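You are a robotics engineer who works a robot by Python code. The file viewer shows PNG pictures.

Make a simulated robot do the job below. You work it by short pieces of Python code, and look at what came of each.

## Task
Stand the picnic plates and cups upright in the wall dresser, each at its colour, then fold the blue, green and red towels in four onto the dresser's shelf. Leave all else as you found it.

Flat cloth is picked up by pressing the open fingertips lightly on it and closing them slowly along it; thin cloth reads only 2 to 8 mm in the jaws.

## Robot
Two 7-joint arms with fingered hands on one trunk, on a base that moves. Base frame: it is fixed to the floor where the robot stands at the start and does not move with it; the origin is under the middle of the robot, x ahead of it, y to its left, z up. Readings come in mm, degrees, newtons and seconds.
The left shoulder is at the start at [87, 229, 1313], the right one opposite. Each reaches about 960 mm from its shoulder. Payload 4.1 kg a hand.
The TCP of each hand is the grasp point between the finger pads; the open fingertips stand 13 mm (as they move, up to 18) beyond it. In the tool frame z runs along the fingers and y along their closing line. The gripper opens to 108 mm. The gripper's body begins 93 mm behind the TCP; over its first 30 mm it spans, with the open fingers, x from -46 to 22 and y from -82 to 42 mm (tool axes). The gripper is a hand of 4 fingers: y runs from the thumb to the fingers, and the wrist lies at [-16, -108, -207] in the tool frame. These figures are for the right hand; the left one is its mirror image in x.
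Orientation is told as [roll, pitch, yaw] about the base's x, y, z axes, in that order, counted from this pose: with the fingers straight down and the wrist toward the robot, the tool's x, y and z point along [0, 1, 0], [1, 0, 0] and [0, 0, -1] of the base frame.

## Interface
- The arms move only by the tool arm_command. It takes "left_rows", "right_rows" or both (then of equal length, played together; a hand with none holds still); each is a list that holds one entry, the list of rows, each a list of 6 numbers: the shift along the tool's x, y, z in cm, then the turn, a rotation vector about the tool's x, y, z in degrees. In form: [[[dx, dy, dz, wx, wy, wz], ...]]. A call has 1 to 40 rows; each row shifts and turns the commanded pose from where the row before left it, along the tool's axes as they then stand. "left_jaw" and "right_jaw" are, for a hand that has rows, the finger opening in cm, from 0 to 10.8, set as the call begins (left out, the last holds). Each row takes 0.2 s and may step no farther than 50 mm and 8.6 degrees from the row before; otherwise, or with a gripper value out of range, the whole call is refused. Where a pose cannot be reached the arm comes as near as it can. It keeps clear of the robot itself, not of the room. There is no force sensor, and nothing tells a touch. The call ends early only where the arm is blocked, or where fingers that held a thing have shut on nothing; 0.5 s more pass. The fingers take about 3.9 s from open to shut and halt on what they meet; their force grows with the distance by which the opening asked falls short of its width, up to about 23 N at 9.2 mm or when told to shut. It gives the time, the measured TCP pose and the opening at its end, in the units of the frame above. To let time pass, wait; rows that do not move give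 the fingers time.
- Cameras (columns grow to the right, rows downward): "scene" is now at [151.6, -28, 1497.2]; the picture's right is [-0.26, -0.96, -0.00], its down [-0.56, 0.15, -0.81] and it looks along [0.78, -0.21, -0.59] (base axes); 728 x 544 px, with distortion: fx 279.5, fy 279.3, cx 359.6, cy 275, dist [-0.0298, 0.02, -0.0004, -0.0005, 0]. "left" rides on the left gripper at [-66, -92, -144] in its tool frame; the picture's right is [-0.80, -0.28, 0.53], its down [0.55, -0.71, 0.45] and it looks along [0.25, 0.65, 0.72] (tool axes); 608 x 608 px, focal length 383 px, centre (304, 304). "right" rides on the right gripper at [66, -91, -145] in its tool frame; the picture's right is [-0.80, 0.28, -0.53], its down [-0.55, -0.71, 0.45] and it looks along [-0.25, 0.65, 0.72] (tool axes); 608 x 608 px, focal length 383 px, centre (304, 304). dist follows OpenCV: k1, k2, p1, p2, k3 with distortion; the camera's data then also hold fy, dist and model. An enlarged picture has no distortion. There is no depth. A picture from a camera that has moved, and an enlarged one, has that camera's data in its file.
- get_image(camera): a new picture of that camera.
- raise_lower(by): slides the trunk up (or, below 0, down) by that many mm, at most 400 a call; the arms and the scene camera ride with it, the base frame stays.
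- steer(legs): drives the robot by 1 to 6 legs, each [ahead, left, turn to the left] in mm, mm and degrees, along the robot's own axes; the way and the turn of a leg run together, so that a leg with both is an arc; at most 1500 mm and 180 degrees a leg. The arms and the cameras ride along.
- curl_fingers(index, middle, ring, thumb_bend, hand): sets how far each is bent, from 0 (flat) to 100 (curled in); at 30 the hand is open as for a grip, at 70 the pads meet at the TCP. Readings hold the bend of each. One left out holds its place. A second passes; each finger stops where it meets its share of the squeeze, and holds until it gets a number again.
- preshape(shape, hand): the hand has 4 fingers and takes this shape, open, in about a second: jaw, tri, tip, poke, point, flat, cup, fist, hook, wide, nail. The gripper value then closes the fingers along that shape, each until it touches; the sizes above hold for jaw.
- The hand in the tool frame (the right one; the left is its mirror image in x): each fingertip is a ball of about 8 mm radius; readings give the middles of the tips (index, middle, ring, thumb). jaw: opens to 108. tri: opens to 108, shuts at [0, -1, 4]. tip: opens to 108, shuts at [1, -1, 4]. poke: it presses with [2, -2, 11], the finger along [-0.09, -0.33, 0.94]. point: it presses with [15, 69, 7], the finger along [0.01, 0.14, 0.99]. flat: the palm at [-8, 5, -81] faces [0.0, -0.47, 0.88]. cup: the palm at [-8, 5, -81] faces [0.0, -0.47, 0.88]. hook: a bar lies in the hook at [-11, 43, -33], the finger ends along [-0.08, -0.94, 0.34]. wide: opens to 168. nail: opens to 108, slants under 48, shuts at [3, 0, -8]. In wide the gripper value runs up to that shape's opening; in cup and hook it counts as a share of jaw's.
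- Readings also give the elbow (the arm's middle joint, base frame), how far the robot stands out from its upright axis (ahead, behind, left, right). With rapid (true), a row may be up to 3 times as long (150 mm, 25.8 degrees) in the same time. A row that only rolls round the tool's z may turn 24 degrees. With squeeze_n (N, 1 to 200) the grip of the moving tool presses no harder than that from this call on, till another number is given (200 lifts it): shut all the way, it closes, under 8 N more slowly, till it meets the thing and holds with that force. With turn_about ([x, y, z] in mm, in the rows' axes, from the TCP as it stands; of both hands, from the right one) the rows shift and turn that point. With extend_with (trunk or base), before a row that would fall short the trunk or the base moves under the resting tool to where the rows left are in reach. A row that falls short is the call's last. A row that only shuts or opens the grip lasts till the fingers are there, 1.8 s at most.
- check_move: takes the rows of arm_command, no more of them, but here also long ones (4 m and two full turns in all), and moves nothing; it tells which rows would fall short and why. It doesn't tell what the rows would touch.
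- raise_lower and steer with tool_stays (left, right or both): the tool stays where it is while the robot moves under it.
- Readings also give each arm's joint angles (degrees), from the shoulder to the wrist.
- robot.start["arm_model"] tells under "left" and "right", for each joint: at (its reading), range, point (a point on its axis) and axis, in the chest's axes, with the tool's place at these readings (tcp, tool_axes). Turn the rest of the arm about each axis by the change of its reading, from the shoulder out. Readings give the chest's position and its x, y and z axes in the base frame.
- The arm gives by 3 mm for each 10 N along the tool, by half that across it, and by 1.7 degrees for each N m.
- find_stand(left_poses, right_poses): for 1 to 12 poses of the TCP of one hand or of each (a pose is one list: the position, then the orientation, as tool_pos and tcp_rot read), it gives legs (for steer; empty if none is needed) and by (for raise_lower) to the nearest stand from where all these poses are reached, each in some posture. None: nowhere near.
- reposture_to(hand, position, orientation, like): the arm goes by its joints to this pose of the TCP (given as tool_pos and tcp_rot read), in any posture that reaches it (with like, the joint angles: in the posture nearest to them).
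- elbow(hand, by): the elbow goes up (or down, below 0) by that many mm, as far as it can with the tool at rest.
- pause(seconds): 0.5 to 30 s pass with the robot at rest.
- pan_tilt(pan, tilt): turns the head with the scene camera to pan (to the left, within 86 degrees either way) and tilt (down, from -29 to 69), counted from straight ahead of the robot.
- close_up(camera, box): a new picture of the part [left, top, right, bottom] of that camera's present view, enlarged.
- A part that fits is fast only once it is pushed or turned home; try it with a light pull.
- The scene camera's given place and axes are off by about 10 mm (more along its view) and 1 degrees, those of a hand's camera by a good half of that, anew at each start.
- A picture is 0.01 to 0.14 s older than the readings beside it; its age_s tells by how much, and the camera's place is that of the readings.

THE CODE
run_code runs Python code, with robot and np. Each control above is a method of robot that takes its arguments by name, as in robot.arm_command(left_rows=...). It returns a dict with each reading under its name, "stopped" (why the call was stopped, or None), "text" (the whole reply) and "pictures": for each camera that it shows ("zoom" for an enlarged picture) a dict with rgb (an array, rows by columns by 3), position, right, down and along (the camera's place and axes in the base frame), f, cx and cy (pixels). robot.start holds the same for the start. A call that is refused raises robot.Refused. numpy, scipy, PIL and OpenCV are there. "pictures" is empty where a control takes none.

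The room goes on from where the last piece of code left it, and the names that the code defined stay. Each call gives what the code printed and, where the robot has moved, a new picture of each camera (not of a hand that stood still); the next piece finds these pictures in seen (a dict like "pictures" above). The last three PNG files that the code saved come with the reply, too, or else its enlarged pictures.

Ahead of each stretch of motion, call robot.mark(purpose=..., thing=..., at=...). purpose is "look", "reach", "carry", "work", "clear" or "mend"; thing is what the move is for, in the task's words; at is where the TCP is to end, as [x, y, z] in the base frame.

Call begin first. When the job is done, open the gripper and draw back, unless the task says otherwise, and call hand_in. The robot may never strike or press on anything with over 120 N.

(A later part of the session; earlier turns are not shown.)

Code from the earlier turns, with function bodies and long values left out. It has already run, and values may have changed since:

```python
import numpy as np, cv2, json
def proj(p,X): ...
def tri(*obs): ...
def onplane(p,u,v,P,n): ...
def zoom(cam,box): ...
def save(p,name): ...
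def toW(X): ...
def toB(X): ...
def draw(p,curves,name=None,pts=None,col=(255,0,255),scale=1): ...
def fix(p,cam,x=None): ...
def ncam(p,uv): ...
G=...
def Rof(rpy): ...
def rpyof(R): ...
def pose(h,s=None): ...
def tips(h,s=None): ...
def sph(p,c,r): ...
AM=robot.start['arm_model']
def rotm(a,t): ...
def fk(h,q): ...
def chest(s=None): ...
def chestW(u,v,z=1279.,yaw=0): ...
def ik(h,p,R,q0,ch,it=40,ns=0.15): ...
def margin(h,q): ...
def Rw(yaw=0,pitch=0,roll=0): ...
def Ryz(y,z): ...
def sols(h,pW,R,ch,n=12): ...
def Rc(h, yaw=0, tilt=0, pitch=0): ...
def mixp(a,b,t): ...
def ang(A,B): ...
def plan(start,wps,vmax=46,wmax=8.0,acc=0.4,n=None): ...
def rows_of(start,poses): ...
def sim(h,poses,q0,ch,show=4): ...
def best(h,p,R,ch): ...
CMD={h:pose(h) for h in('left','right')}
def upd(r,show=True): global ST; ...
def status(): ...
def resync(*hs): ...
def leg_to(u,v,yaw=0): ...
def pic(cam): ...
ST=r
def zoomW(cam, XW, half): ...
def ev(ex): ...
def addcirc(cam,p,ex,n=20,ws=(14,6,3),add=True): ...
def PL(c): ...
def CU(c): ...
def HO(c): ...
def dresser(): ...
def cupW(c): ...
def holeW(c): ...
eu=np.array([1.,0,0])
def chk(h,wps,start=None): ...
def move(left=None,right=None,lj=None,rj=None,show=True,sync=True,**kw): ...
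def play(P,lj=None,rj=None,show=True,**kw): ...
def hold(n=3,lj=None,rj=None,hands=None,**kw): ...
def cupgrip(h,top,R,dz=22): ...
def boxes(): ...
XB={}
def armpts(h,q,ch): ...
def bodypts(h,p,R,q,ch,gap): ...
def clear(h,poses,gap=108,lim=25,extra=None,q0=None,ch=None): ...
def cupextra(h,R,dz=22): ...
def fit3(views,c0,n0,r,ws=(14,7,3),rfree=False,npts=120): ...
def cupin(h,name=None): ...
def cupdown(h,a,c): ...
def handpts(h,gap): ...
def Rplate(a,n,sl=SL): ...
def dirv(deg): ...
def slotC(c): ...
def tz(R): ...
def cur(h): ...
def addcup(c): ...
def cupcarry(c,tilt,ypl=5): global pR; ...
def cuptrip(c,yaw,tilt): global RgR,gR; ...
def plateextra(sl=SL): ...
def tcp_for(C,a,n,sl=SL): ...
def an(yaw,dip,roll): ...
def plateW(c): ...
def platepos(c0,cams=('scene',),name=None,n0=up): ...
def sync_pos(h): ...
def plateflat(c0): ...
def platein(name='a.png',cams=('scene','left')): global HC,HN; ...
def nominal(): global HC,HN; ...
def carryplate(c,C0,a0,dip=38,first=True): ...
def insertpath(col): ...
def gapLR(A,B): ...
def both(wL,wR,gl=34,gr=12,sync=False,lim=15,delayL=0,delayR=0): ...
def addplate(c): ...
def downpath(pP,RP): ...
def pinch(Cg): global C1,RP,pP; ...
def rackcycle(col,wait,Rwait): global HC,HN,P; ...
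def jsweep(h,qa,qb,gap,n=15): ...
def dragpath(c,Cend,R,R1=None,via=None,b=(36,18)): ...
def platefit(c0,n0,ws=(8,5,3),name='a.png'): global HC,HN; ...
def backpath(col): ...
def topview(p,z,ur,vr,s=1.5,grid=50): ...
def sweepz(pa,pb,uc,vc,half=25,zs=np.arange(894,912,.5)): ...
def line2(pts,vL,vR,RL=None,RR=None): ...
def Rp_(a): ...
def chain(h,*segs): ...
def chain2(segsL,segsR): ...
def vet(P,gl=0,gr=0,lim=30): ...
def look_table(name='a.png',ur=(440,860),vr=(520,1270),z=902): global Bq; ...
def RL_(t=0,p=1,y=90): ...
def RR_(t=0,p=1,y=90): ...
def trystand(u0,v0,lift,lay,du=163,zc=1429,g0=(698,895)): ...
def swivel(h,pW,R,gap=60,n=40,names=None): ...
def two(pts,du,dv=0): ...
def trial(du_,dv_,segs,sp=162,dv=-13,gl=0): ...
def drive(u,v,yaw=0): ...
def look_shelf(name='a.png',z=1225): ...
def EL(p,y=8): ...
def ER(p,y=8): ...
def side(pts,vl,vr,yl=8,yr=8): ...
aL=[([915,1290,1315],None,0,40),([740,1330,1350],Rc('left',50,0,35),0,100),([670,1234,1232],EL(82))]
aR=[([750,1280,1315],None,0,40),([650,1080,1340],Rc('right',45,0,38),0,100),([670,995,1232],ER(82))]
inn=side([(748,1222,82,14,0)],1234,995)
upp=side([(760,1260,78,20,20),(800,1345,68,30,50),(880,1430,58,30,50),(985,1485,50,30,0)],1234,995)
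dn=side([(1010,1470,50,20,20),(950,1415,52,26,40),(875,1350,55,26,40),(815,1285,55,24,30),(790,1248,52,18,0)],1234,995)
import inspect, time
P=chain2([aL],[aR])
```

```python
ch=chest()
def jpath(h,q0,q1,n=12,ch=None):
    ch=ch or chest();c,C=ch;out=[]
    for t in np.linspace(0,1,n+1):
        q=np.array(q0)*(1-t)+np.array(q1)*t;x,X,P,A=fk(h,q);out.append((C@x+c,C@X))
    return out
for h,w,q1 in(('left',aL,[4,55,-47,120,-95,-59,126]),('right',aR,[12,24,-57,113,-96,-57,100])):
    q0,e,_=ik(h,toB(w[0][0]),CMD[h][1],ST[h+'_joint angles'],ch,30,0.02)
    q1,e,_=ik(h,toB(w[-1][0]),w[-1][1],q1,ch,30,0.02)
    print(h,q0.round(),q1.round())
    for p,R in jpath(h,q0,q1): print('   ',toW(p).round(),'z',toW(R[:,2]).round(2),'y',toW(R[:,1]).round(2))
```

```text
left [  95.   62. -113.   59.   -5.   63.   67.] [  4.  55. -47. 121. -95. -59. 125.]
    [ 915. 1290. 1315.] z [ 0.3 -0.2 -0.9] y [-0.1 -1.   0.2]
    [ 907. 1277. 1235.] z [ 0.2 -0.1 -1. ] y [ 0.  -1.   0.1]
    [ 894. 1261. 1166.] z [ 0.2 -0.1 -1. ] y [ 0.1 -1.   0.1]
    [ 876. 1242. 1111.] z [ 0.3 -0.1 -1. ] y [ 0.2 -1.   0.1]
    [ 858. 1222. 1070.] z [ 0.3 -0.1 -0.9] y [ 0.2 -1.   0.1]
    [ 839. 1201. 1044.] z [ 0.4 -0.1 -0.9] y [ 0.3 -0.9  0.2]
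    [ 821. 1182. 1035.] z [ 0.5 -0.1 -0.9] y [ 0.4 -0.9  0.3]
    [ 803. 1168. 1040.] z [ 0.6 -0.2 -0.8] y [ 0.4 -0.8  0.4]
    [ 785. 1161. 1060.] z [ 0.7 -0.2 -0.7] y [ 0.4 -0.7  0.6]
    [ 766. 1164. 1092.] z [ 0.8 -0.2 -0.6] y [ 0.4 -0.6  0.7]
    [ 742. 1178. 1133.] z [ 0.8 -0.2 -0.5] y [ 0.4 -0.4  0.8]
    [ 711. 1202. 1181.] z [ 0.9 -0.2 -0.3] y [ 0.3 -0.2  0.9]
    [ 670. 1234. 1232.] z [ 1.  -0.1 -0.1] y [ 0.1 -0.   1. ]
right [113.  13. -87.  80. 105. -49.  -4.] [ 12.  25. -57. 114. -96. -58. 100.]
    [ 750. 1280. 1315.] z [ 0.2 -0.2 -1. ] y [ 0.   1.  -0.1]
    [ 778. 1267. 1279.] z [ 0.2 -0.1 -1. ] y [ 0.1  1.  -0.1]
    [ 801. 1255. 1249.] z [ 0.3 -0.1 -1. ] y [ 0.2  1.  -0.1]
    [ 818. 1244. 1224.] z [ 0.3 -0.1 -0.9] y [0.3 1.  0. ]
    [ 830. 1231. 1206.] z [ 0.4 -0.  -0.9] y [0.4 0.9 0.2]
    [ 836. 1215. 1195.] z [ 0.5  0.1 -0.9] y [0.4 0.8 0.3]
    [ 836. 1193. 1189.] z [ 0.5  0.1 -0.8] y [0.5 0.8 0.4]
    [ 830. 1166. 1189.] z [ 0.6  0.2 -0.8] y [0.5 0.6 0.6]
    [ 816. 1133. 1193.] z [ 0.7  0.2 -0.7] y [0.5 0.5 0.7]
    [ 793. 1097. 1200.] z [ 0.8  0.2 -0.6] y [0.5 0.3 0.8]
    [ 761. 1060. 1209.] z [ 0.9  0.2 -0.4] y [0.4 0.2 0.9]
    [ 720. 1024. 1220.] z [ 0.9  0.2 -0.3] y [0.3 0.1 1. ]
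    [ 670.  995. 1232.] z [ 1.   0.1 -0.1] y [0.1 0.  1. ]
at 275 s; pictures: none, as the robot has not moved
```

```python
Pall=chain2([aL,inn[0],upp[0],dn[0]],[aR,inn[1],upp[1],dn[1]])
N=len(Pall['left']);print(N)
idx=list(range(0,18))+list(np.linspace(19,N-1,22).round().astype(int))
r=robot.check_move(**{h+'_rows':[rows_of(CMD[h],[Pall[h][i] for i in idx])] for h in Pall});print(r['text'][:1500])
P=chain2([aL],[aR])
for h in P:
    print(h);sim(h,P[h],ST[h+'_joint angles'],chest(),2)
```

```text
55
every row is in reach
left fingertips at the last pose, as now bent (base frame): [[1167.0, 890.0, 1273.0], [1175.0, 907.0, 1273.0], [1181.0, 925.0, 1275.0], [1132.0, 921.0, 1216.0]]
right fingertips at the last pose, as now bent (base frame): [[1097.0, 688.0, 1275.0], [1093.0, 669.0, 1275.0], [1086.0, 652.0, 1277.0], [1050.0, 683.0, 1218.0]]
left
0 [ 927. 1281. 1265.] [  91.   58. -116.   57.   -1.   60.   63.] e 0 m 31 elb [ 564. 1474. 1510.] wr [ 892. 1426. 1445.]
2 [ 897. 1294. 1316.] [  93.   67. -110.   67.   -6.   57.   70.] e 0 m 37 elb [ 527. 1512. 1533.] wr [ 855. 1446. 1489.]
4 [ 842. 1307. 1330.] [  88.   81. -102.   86.   -6.   44.   78.] e 0 m 45 elb [ 455. 1572. 1530.] wr [ 774. 1473. 1480.]
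6 [ 789. 1316. 1336.] [ 77.  92. -92. 105.   2.  29.  77.] e 0 m 39 elb [ 380. 1610. 1521.] wr [ 690. 1488. 1460.]
8 [ 748. 1312. 1329.] [ 34.  98. -49. 127.  46.   7.  35.] e 0 m 17 elb [ 311. 1633. 1484.] wr [ 609. 1477. 1419.]
10 [ 719. 1297. 1310.] [ -1.  63.  -4. 138.  44. -21.  18.] e 0 m 6 elb [ 259. 1600. 1253.] wr [ 544. 1443. 1360.]
12 [ 701. 1276. 1284.] [ -7.  38.  -6. 141.  22. -23.  15.] e 0 m 3 elb [ 218. 1493. 1124.] wr [ 499. 1394. 1289.]
14 [ 684. 1254. 1256.] [-14.  17. -11. 138.   6. -11.   7.] e 0 m 6 elb [ 167. 1366. 1065.] wr [ 469. 1336. 1216.]
16 [ 672. 1237. 1235.] [-19.   4. -14. 132.  -1.   4.   1.] e 0 m 12 elb [ 135. 1275. 1057.] wr [ 456. 1288. 1162.]
17 [ 670. 1234. 1232.] [-20.   2. -15. 131.  -2.   7.   0.] e 0 m 13 elb [ 131. 1261. 1058.] wr [ 454. 1281. 1154.]
right
0 [ 765. 1290. 1266.] [111.  10. -92.  75. 106. -45.  -6.] e 0 m 33 elb [ 607.  908. 1559.] wr [ 742. 1215. 1487.]
2 [ 739. 1258. 1316.] [113.  21. -90.  92.  96. -41.  11.] e 0 m 44 elb [ 610.  843. 1597.] wr [ 707. 1166. 1529.]
4 [ 713. 1207. 1324.] [108.  34. -94. 114.  58. -34.  50.] e 0 m 30 elb [ 614.  748. 1589.] wr [ 654. 1080. 1511.]
6 [ 688. 1156. 1330.] [ 92.  42. -85. 129.  31. -48.  70.] e 0 m 15 elb [ 617.  665. 1507.] wr [ 597. 1005. 1484.]
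8 [ 669. 1109. 1328.] [ 77.  45. -81. 139.   8. -61.  80.] e 0 m 5 elb [ 601.  618. 1420.] wr [ 540.  950. 1442.]
10 [ 659. 1070. 1314.] [ 62.  43. -81. 142. -18. -73.  83.] e 0 m 2 elb [ 571.  600. 1326.] wr [ 491.  922. 1382.]
12 [ 659. 1041. 1290.] [ 47.  40. -81. 137. -44. -76.  83.] e 0 m 7 elb [ 522.  598. 1236.] wr [ 461.  918. 1307.]
14 [ 665. 1017. 1260.] [ 35.  36. -79. 126. -68. -74.  89.] e 0 m 18 elb [ 465.  603. 1172.] wr [ 450.  931. 1227.]
16 [ 669.  998. 1236.] [ 27.  32. -74. 116. -85. -76.  98.] e 0 m 28 elb [ 426.  616. 1137.] wr [ 453.  946. 1163.]
17 [ 670.  995. 1232.] [ 26.  31. -73. 114. -88. -75.  99.] e 0 m 30 elb [ 416.  620. 1129.] wr [ 454.  948. 1154.]
at 275 s; pictures: scene
```

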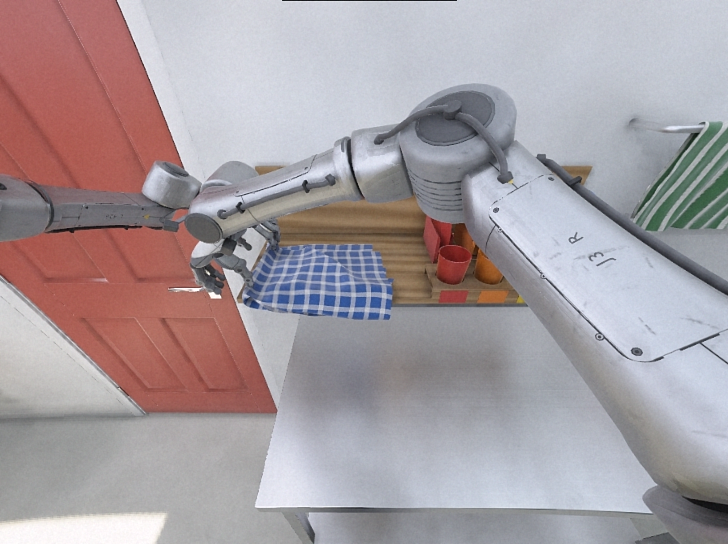

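```python
P=chain2([aL],[aR])
robot.mark(purpose='mend',thing='blue towel',at=toB([670,1234,1232]).tolist())
play(P,lj=60,rj=60)
look_table('a.png',(680,1080),(860,1340),1225)
```

```text
rows 18
t 280.1 base [ 162.6 1015.2] 0.1 chest z 1429.5 out [530.0, 290.0, 390.0, 460.0]
  left [ 670.1 1233.3 1230.3] err [ 0.1 -0.7 -1.7] 0.3 gap 59.3 q [-20, 14, -2, 140, 124, 0, -109] elb [ 125. 1341. 1071.]
  right [ 670.1  994.1 1231.9] err [ 0.1 -0.9 -0.1] 0.3 gap 59.7 q [44, 34, -93, 114, -78, -97, 102] elb [ 507.  623. 1199.]
at 280 s; pictures: scene, right, left, a.png
```

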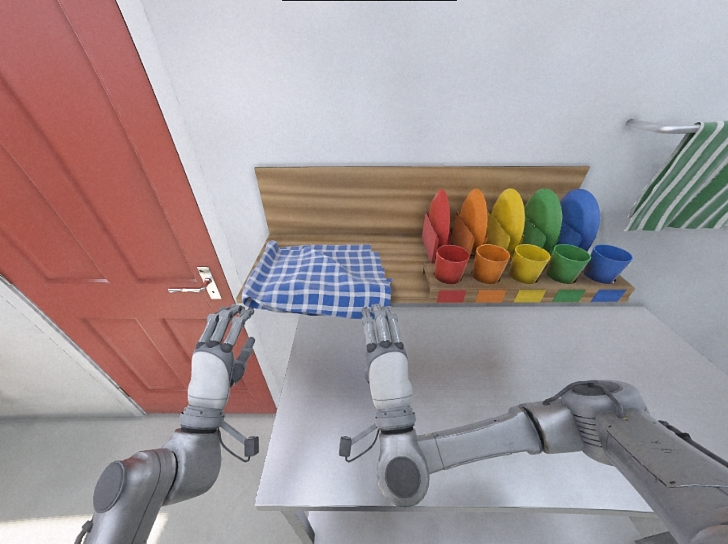

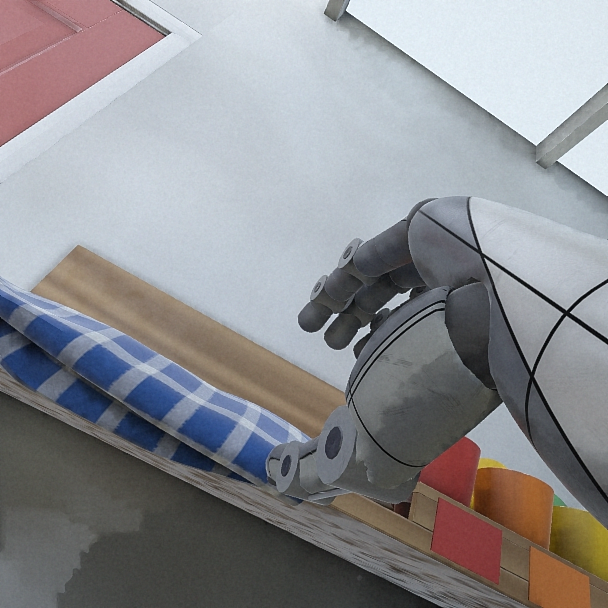

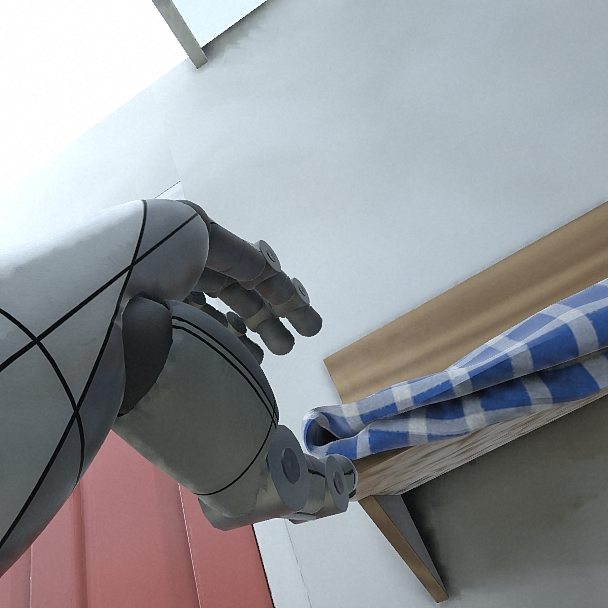

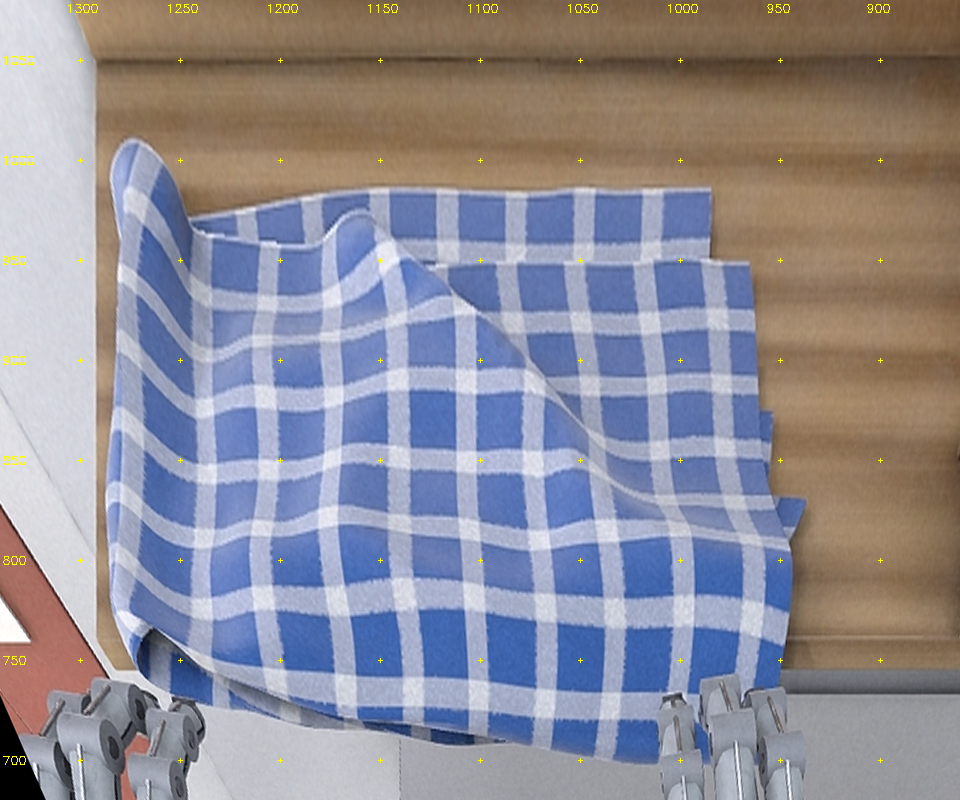

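```python
ZR=fix(zoom('right',[0,240,368,608]),'right');ZL=fix(zoom('left',[240,220,608,588]),'left');ZS=fix(zoomW('scene',[750,1110,1225],230),'scene')
print(toW(ZR['position']),toW(ZL['position']),toW(ZS['position']),ZR['rgb'].shape,ZS['rgb'].shape)
save(ZR['rgb'],'a.png');save(ZL['rgb'],'b.png');save(ZS['rgb'],'c.png')
```

```text
[ 505.  1036.4 1157.2] [ 506.5 1191.7 1165.8] [ 304.6 1009.5 1647.1] (608, 608, 3) (543, 728, 3)
at 280 s; pictures: a.png, b.png, c.png
```

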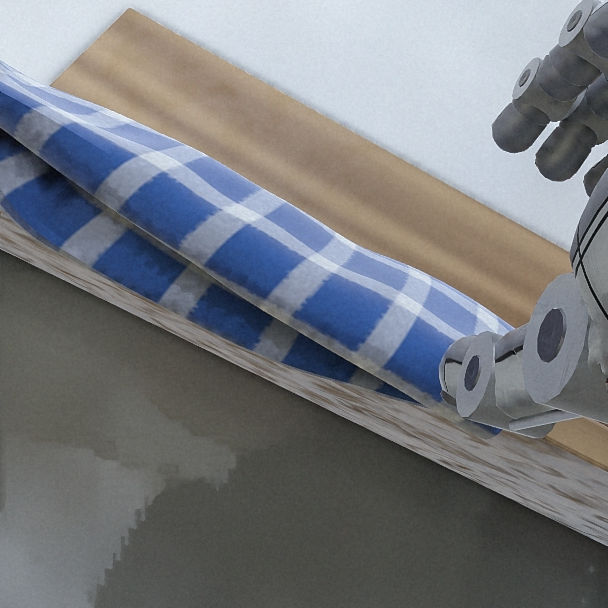

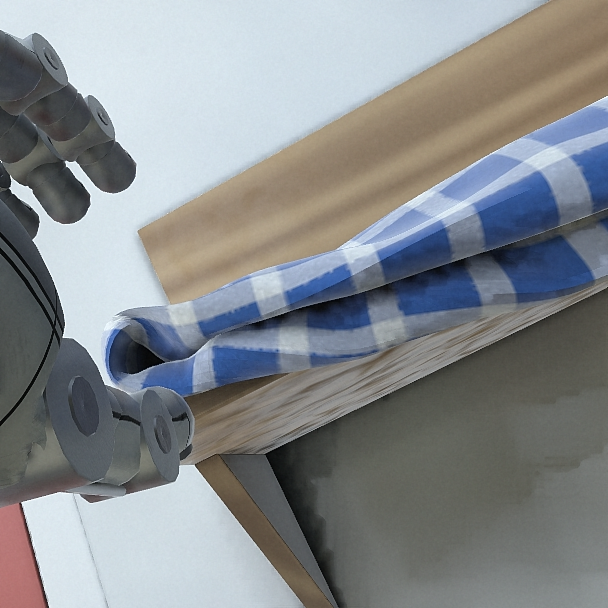

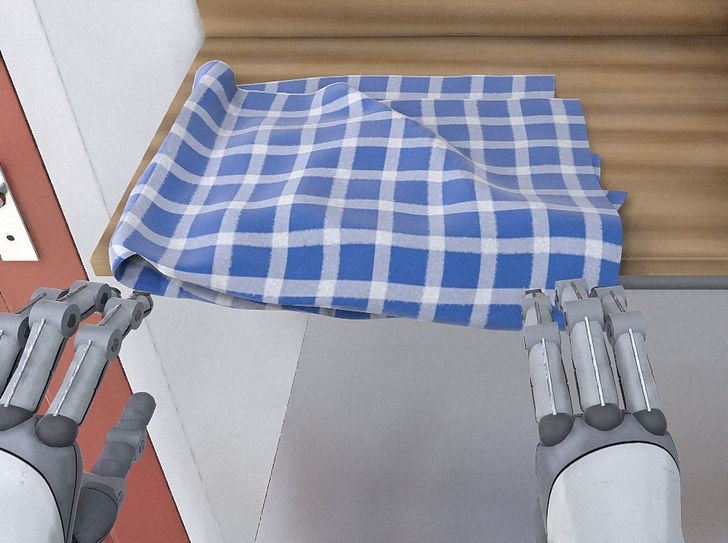

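```python
def gridim(Z,name,z=1220,us=(726,746,766),vs=range(960,1281,40),sc=1.6):
    cs=[toB(np.array([[u,v,z] for v in np.linspace(900,1294,10)])) for u in us]+[toB(np.array([[u,v,z] for u in (us[0],us[-1])])) for v in vs]
    im=draw(Z,cs,None,scale=sc)
    for v in vs:
        q=proj(Z,toB([us[-1],v,z]))[0]*sc;cv2.putText(im,str(v),(int(q[0]),int(q[1])+22),cv2.FONT_HERSHEY_SIMPLEX,.5,(255,255,0),1)
    save(im,name)
gridim(ZR,'a.png');gridim(ZL,'b.png');gridim(ZS,'c.png')
```

```text
at 280 s; pictures: a.png, b.png, c.png
```

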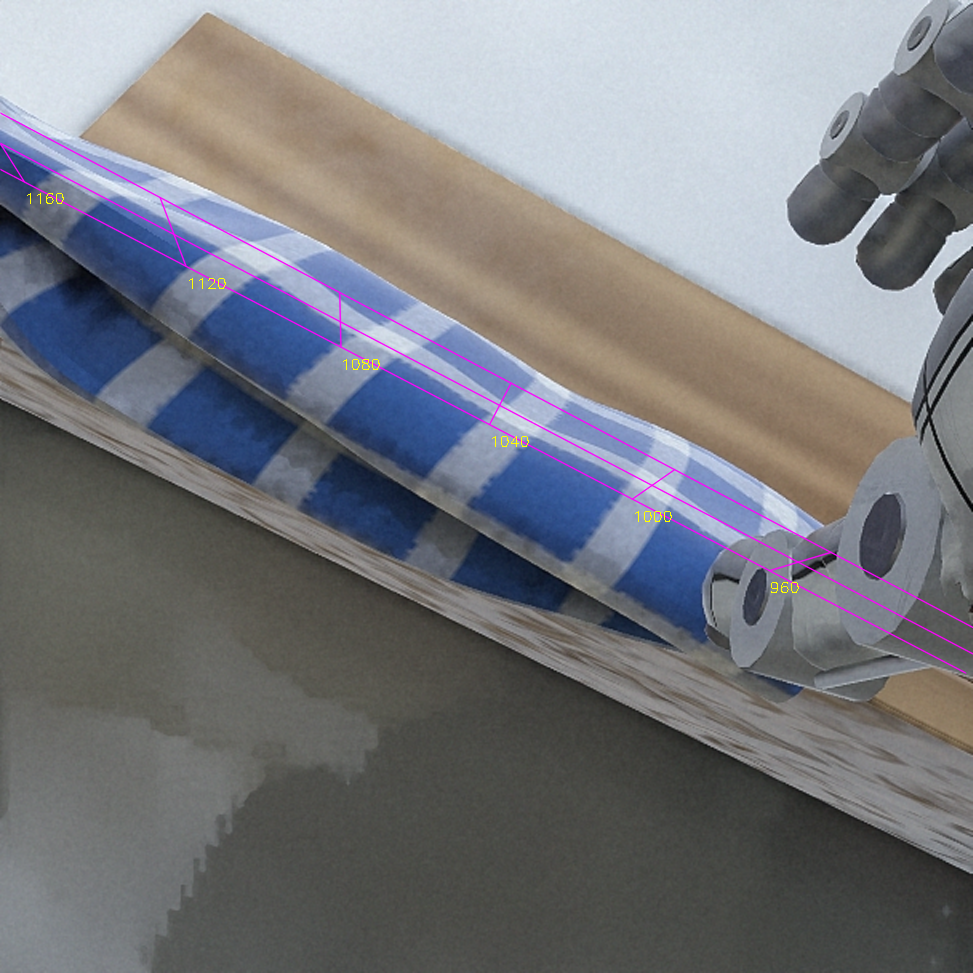

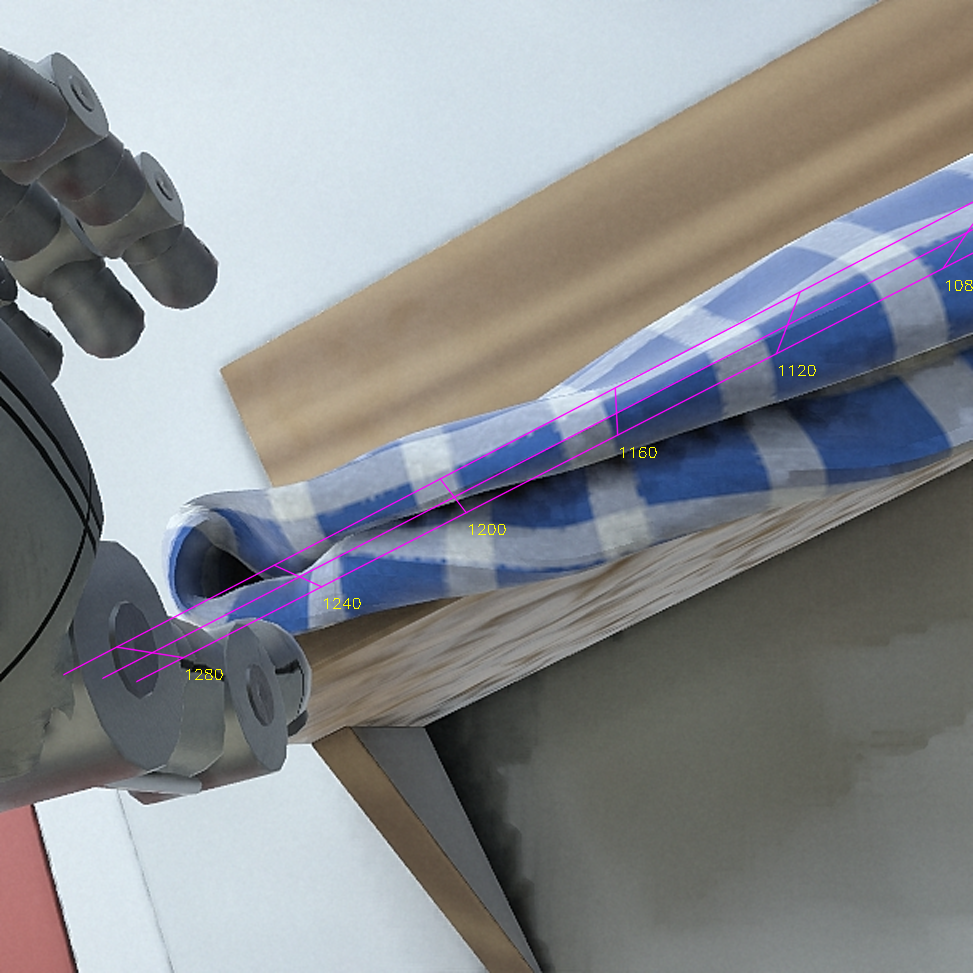

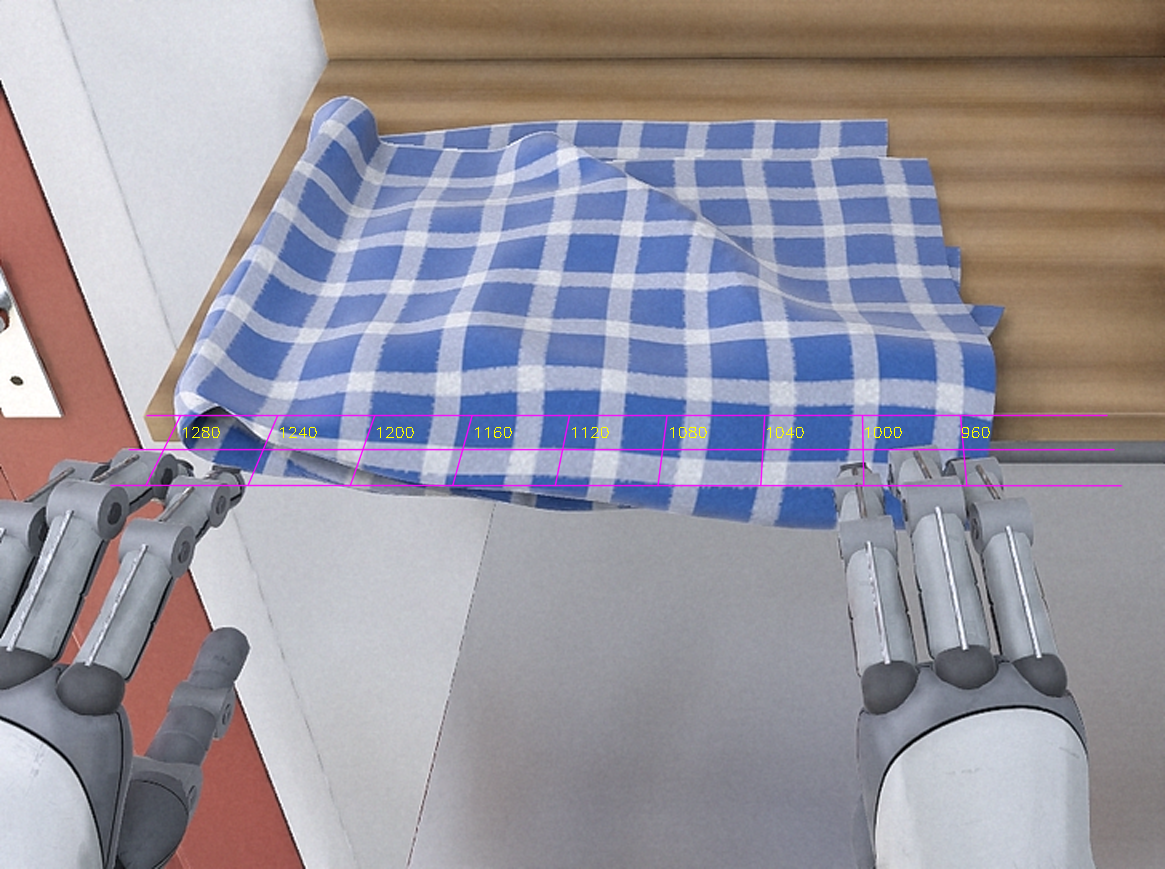

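```python
ru=[(30,147),(107,208),(192,258),(280,305),(365,362)];lu=[(272,318),(372,290),(468,256),(578,220)]
rl=[(75,257),(172,308),(268,355),(363,388)];ll=[(205,390),(293,372),(390,347),(498,307),(603,277)]
for nm,A_,B_ in(('upper',ru,lu),('lower',rl,ll)):
    for a in A_:
        for b in B_:
            X,e=tri((ZR,*a),(ZL,*b));w=toW(X)
            if 680<w[0]<790 and max(e)<5: print(nm,a,b,w.round(),e)
for u in (720,740,760):
    print(u,'upper',[toW(onplane(ZR,*a,toB([u,0,0]),toB(eu)))[1:].round().tolist() for a in ru+[(440,400),(500,432)]])
    print(u,'lower',[toW(onplane(ZR,*a,toB([u,0,0]),toB(eu)))[1:].round().tolist() for a in rl+[(420,402)]])
    print(u,'lowerL',[toW(onplane(ZL,*a,toB([u,0,0]),toB(eu)))[1:].round().tolist() for a in [(125,390)]+ll])
print(toW(np.array(tips('left'))),toW(np.array(tips('right'))))
```

```text
upper (30, 147) (468, 256) [ 743. 1138. 1207.] [0.3, 0.3]
upper (30, 147) (578, 220) [ 700. 1120. 1197.] [1.1, 1.1]
upper (107, 208) (578, 220) [ 740. 1105. 1201.] [0.7, 0.7]
lower (75, 257) (603, 277) [ 752. 1107. 1185.] [0.4, 0.4]
720 upper [[1128.0, 1202.0], [1099.0, 1197.0], [1070.0, 1195.0], [1040.0, 1195.0], [1008.0, 1191.0], [981.0, 1191.0], [958.0, 1191.0]]
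720 lower [[1097.0, 1181.0], [1067.0, 1181.0], [1035.0, 1181.0], [1005.0, 1184.0], [987.0, 1188.0]]
720 lowerL [[1258.0, 1215.0], [1233.0, 1204.0], [1206.0, 1197.0], [1177.0, 1191.0], [1145.0, 1188.0], [1118.0, 1183.0]]
740 upper [[1137.0, 1207.0], [1105.0, 1201.0], [1073.0, 1199.0], [1040.0, 1198.0], [1006.0, 1194.0], [976.0, 1194.0], [951.0, 1194.0]]
740 lower [[1103.0, 1183.0], [1069.0, 1183.0], [1035.0, 1183.0], [1002.0, 1187.0], [982.0, 1191.0]]
740 lowerL [[1265.0, 1219.0], [1237.0, 1207.0], [1207.0, 1200.0], [1176.0, 1193.0], [1141.0, 1190.0], [1111.0, 1185.0]]
760 upper [[1145.0, 1211.0], [1111.0, 1204.0], [1077.0, 1202.0], [1041.0, 1202.0], [1003.0, 1197.0], [971.0, 1198.0], [944.0, 1197.0]]
760 lower [[1109.0, 1186.0], [1072.0, 1185.0], [1035.0, 1185.0], [999.0, 1189.0], [978.0, 1194.0]]
760 lowerL [[1271.0, 1224.0], [1241.0, 1211.0], [1208.0, 1202.0], [1174.0, 1196.0], [1136.0, 1192.0], [1104.0, 1186.0]]
[[ 677.8 1224.1 1267.3]
 [ 680.9 1241.7 1267.2]
 [ 679.  1259.9 1268.6]
 [ 668.7 1237.7 1192.1]] [[ 678.7 1004.3 1267.8]
 [ 680.6  985.4 1269.2]
 [ 679.4  967.8 1269.8]
 [ 669.2  990.1 1193.7]]
at 280 s; pictures: none, as the robot has not moved
```

```python
vl,vr=1222,1020
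wl=[([705,vl,1226],EL(82),16,20),([766,vl,1226],EL(82),14,0)]
wr=[([700,vr,1214],ER(82),20,20),([779,vr,1214],ER(82),14,0)]
P=chain2([wl],[wr]);ok=vet(P,66,76,12)
if ok:
    robot.mark(purpose='mend',thing='blue towel',at=toB([766,vl,1226]).tolist())
    play(P,lj=66,rj=76)
    print(toW(np.array(tips('left'))),toW(np.array(tips('right'))))
```

```text
left rows 9 near: {'shelf': (9, 'row', 8, 'part', 12), 'btowel': (9, 'row', 8, 'part', 14)} margin 5 ikerr 0 qend [ -4.  20. -10. 129. 111.  12. -96.]
right rows 9 near: {'btowel': (10, 'row', 8, 'part', 11)} margin 21 ikerr 0 qend [ 40.  29. -77.  96. -78. -78. 112.]
hands apart (48, 5, (np.int64(20), np.int64(20)))
reach ok
rows 9
t 283.3 base [ 162.5 1015.3] 0.1 chest z 1428.5 out [640.0, 290.0, 410.0, 440.0]
  left [ 765.7 1221.1 1225. ] err [-0.3 -0.9 -1. ] 0.2 gap 64.4 q [-5, 16, -5, 128, 123, 5, -109] elb [ 227. 1355. 1058.]
  right [ 779.8 1019.6 1214.8] err [ 0.8 -0.4  0.8] 0.3 gap 75.7 q [49, 30, -89, 97, -71, -88, 114] elb [ 538.  651. 1217.]
[[ 773.2 1210.7 1264.3]
 [ 777.  1229.7 1263.9]
 [ 774.7 1247.9 1265.5]
 [ 763.5 1226.2 1184.1]] [[ 787.8 1029.9 1258.6]
 [ 791.7 1011.1 1260.1]
 [ 790.4  992.7 1260.6]
 [ 777.9 1013.9 1169. ]]
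at 283 s; pictures: scene, right, left
```

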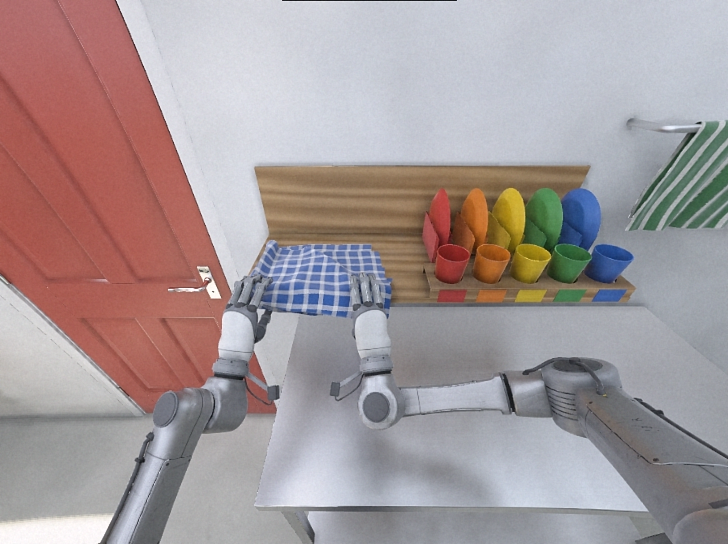

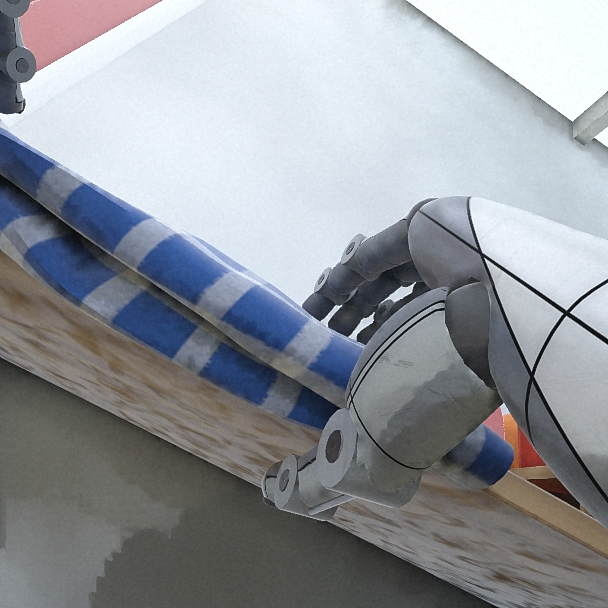

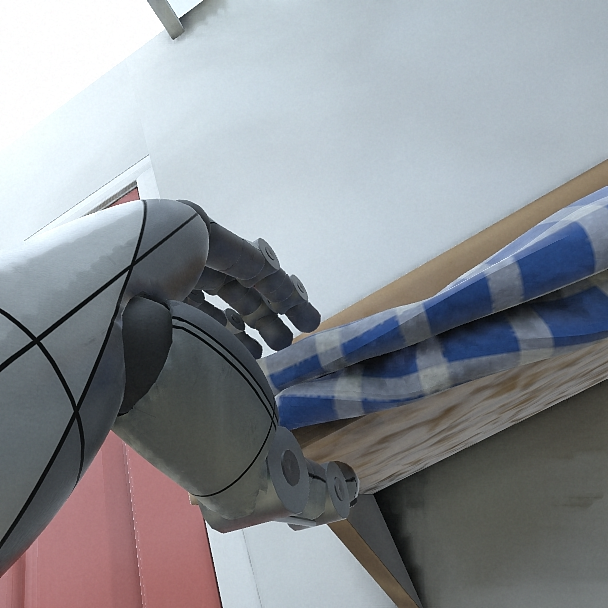

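```python
Rr=[(776,1217),(771,1219),(766,1221),(760,1222),(755,1223),(752,1224),(750,1225)]+[(750,1225)]*7
Ll=[(763,1226),(759,1226),(755,1226),(752,1226),(750,1226)]+[(750,1226)]*9
P={'left':[(toB([u,vl,z]),EL(82)) for u,z in Ll],'right':[(toB([u,vr,z]),ER(82)) for u,z in Rr]}
robot.mark(purpose='mend',thing='blue towel',at=toB([750,vl,1226]).tolist())
play(P,lj=0,rj=0,squeeze_n=23)
save(zoom('right',[130,230,430,530]),'a.png');save(zoom('left',[180,230,480,530]),'b.png')
look_table('c.png',(680,1080),(860,1340),1225)
```

```text
rows 14
t 286.6 base [ 162.5 1015.3] 0.1 chest z 1428.7 out [610.0, 290.0, 400.0, 440.0]
  left [ 749.2 1221.1 1227.2] err [-0.8 -0.9  1.2] 0.5 gap 0.0 q [-7, 16, -5, 130, 123, 5, -108] elb [ 212. 1355. 1059.]
  right [ 750.5 1020.  1226.1] err [ 0.5 -0.   1.1] 0.4 gap 0.0 q [48, 31, -88, 102, -72, -90, 110] elb [ 531.  648. 1211.]
at 287 s; pictures: scene, right, left, a.png, b.png, c.png
```

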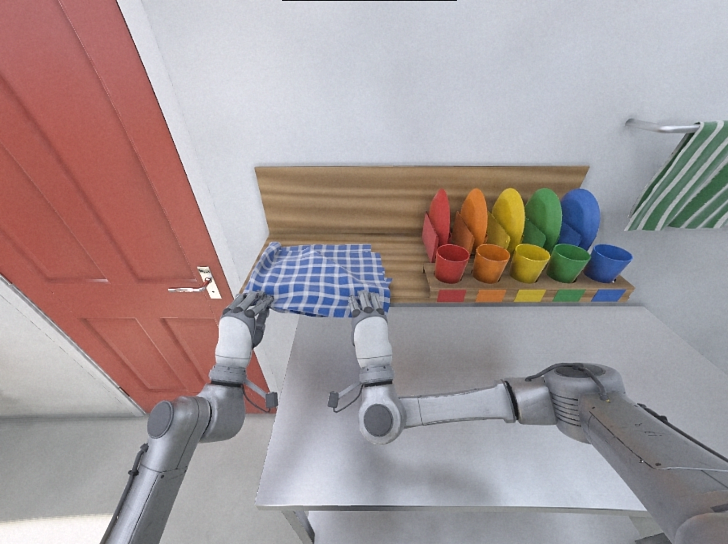

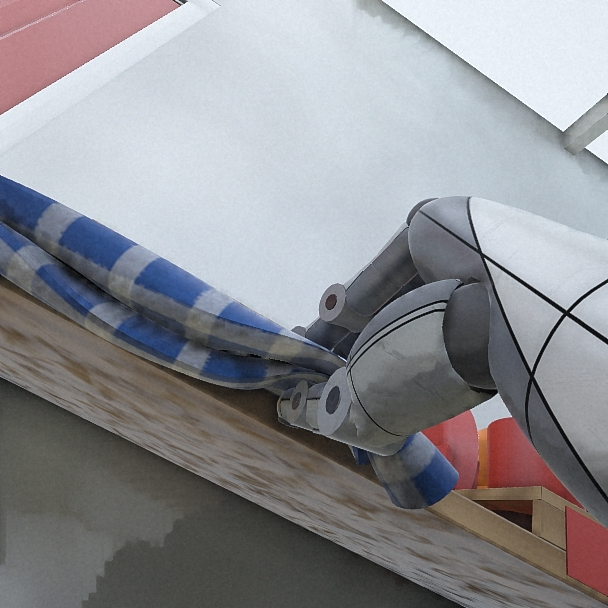

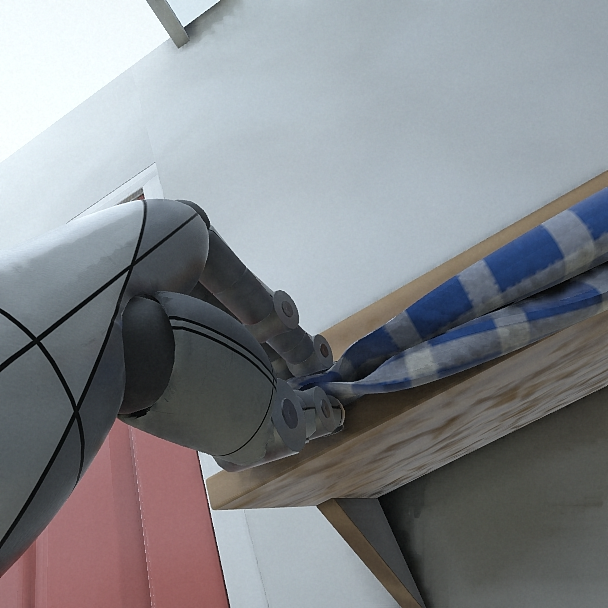

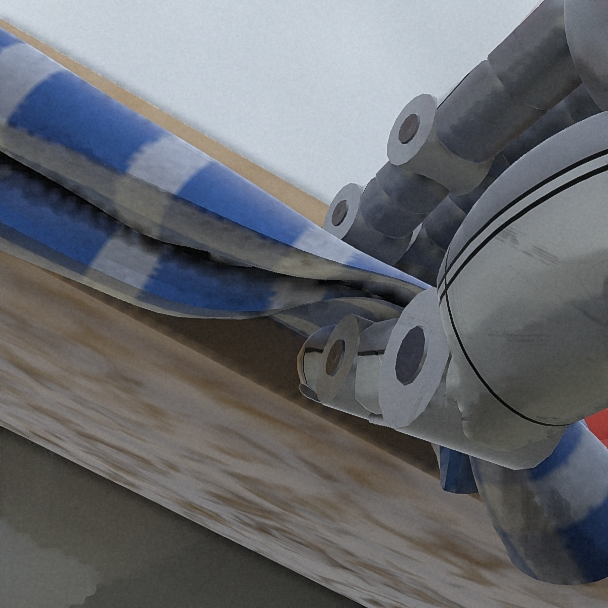

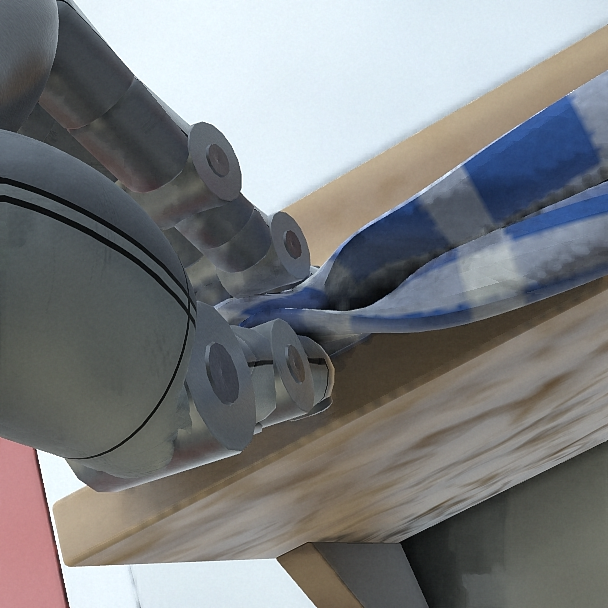

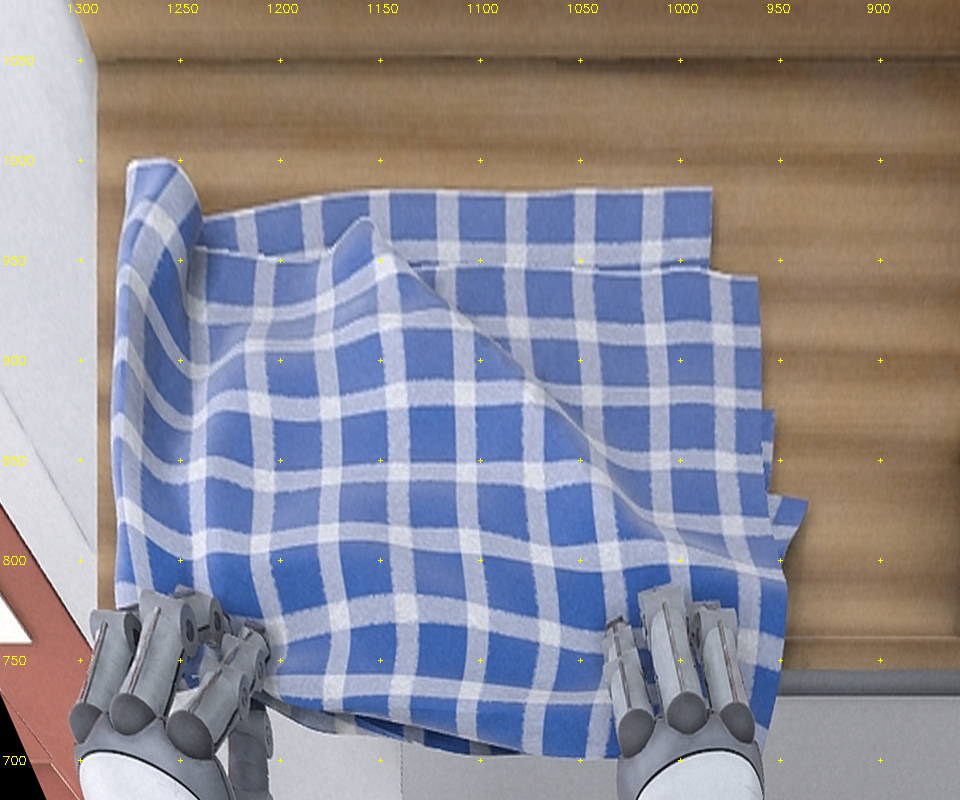

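```python
XB.pop('btowel',None)
upp=side([(754,1262,78,16,20),(790,1350,68,28,50),(870,1440,58,30,50),(965,1490,52,28,0)],vl,vr)
P=chain2([upp[0]],[upp[1]]);ok=vet(P,0,0,15)
if ok:
    robot.mark(purpose='mend',thing='blue towel',at=toB([965,vl,1490]).tolist())
    play(P)
    save(zoomW('scene',[980,1110,1350],260),'a.png')
```

```text
left rows 15 near: {'shelf': (7, 'row', 0, 'part', 12)} margin 1 ikerr 270 qend [ 127.   62. -121.  105.  163.   45.  -59.]
right rows 15 near: {'shelf': (6, 'row', 0, 'part', 12)} margin 26 ikerr 0 qend [ 72.  29. -51.  95.  -2. -68.  69.]
hands apart (47, 0, (np.int64(20), np.int64(20)))
left hand would fall short: row 8, 9, 10, 11, 12, 13, 14 (row 8: joint 5 at its end (1 is at the shoulder); short by 6.0 mm and 1.0 degrees; another posture of the arm reaches the last pose; with extend_with the robot looks for a place from which the rows are in reach)
left fingertips at the last pose, as now bent (base frame): [[1310.0, 832.0, 1489.0], [1320.0, 846.0, 1490.0], [1324.0, 866.0, 1491.0], [1306.0, 844.0, 1478.0]]
right fingertips at the last pose, as now bent (base frame): [[1249.0, 660.0, 1492.0], [1248.0, 644.0, 1492.0], [1238.0, 623.0, 1494.0], [1237.0, 652.0, 1479.0]]
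at 288 s; pictures: scene
```

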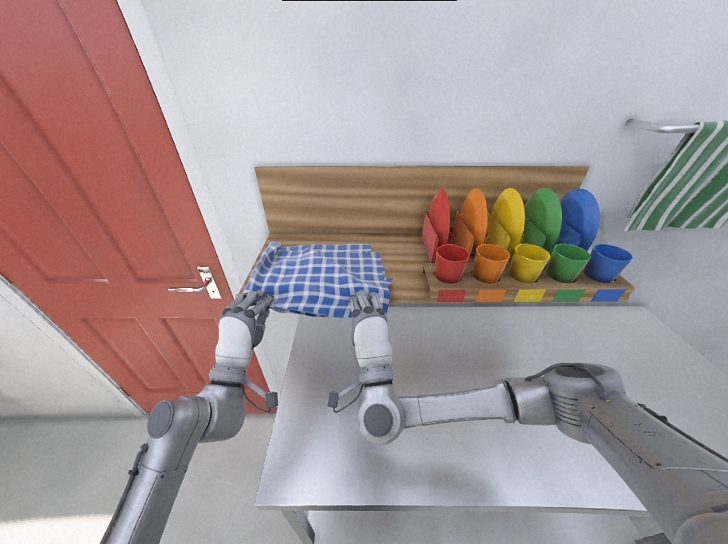

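```python
ch=chest();q0=np.array(ST['left_joint angles']);print(q0)
for pit in (82,86,90):
  for y in (4,8,12):
    q,e,_=ik('left',toB([760,vl,1270]),EL(pit,y),q0,ch,30,0.0);print(pit,y,q.round(),round(e))
# what the robot says for the whole lift with other left yaws
for y in (8,20,30):
    up2=side([(754,1262,78,16,20),(790,1350,68,28,50),(870,1440,58,30,50),(965,1490,52,28,0)],vl,vr,y,8)
    Pq=chain2([up2[0]],[up2[1]]);print(y,robot.check_move(left_rows=[rows_of(CMD['left'],Pq['left'])])['text'][:200])
```

```text
[  -7.2   15.5   -4.8  130.5  122.6    5.1 -108.4]
82 4 [  -0.   24.  -11.  134.  128.   23. -112.] 0
82 8 [  -0.   27.  -10.  133.  130.   20. -109.] 0
82 12 [  -0.   30.   -9.  133.  131.   16. -106.] 0
86 4 [  -3.   15.   -6.  132.  122.   11. -111.] 0
86 8 [  -3.   18.   -5.  131.  124.    8. -108.] 0
86 12 [  -2.   20.   -4.  130.  126.    5. -105.] 0
90 4 [  -4.    2.    1.  130.  115.   -4. -110.] 0
90 8 [  -4.    6.    2.  129.  118.   -5. -107.] 0
90 12 [  -3.    9.    2.  128.  120.   -8. -104.] 0
8 left hand would fall short: row 8, 9, 10, 11, 12, 13, 14 (row 8: joint 5 at its end (1 is at the shoulder); short by 6.0 mm and 1.0 degrees; another posture of the arm reaches the last pose; with exte
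20 every row is in reach
left fingertips at the last pose, as now bent (base frame): [[1308.0, 832.0, 1489.0], [1320.0, 844.0, 1490.0], [1329.0, 863.0, 1491.0], [1306.0, 845.0, 1478.0]]
30 every row is in reach
left fingertips at the last pose, as now bent (base frame): [[1306.0, 832.0, 1489.0], [1320.0, 842.0, 1490.0], [1332.0, 859.0, 1491.0], [1307.0, 845.0, 1478.0]]
at 288 s; pictures: scene
```

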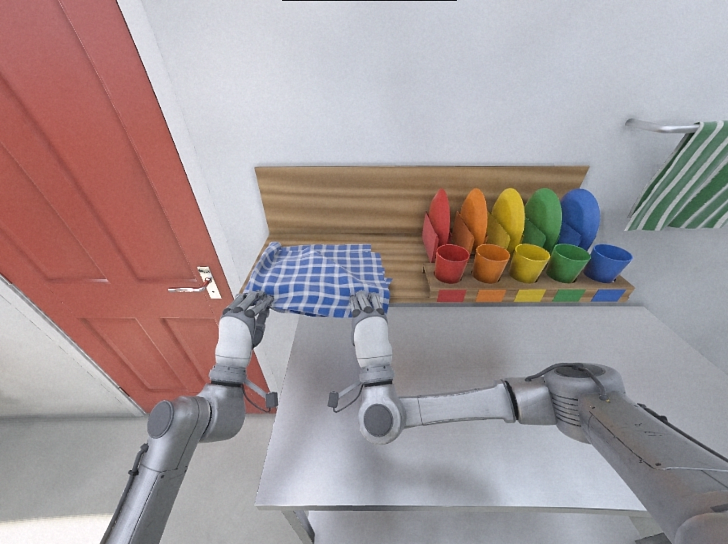

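```python
def side2(pts,vl,vr,yr=8): return [([u,vl,z],EL(p,y),s,b) for u,z,p,y,s,b in pts],[([u,vr,z],ER(p,yr),s,b) for u,z,p,y,s,b in pts]
dnp=lambda y:[(1010,1470,50,y,20,20),(950,1415,50,y,26,40),(875,1350,50,y,26,40),(815,1285,50,y,24,30),(790,1248,50,y,18,0)]
for ys,p0 in (((20,20,8,8,8),78),((20,20,20,8,8),78),((14,14,14,14,14),78),((16,16,12,8,8),86),((20,20,20,20,8),78),((20,20,20,20,20),78)):
    up2=side2([(754,1262,p0,ys[0],16,20),(790,1350,68,ys[1],28,50),(870,1440,58,ys[2],30,50),(965,1490,52,ys[3],28,0)],vl,vr);d2=side2(dnp(ys[4]),vl,vr)
    Pq=chain2([up2[0],d2[0]],[up2[1],d2[1]]);print(ys,p0,len(Pq['left']),robot.check_move(**{h+'_rows':[rows_of(CMD[h],Pq[h])] for h in Pq})['text'].split('left fingertips')[0][:200])
```

```text
(20, 20, 8, 8, 8) 78 31 left hand would fall short: row 10, 11, 12, 13, 14, 15, 17 (row 10: joint 5 at its end (1 is at the shoulder); short by 29.0 mm and 3.0 degrees; another posture of the arm reaches the last pose; with 
(20, 20, 20, 8, 8) 78 31 left hand would fall short: row 12, 13, 14 (row 12: joint 3, 5 at its end (1 is at the shoulder); short by 14.0 mm and 2.0 degrees; another posture of the arm reaches the last pose; with extend_with t
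(14, 14, 14, 14, 14) 78 31 left hand would fall short: row 10, 11, 12, 13, 14, 15 (row 10: joint 3, 5 at its end (1 is at the shoulder); short by 8.0 mm and 1.0 degrees; another posture of the arm reaches the last pose; with ex
(16, 16, 12, 8, 8) 86 31 left hand would fall short: row 10, 11, 12, 13, 14, 15 (row 10: joint 5 at its end (1 is at the shoulder); short by 23.0 mm and 2.0 degrees; another posture of the arm reaches the last pose; with exte
(20, 20, 20, 20, 8) 78 32 left hand would fall short: row 17, 18 (row 17: joint 3, 5 at its end (1 is at the shoulder); short by 8.0 mm and 3.0 degrees; another posture of the arm reaches the last pose; with extend_with the ro
(20, 20, 20, 20, 20) 78 31 every row is in reach
at 288 s; pictures: scene
```

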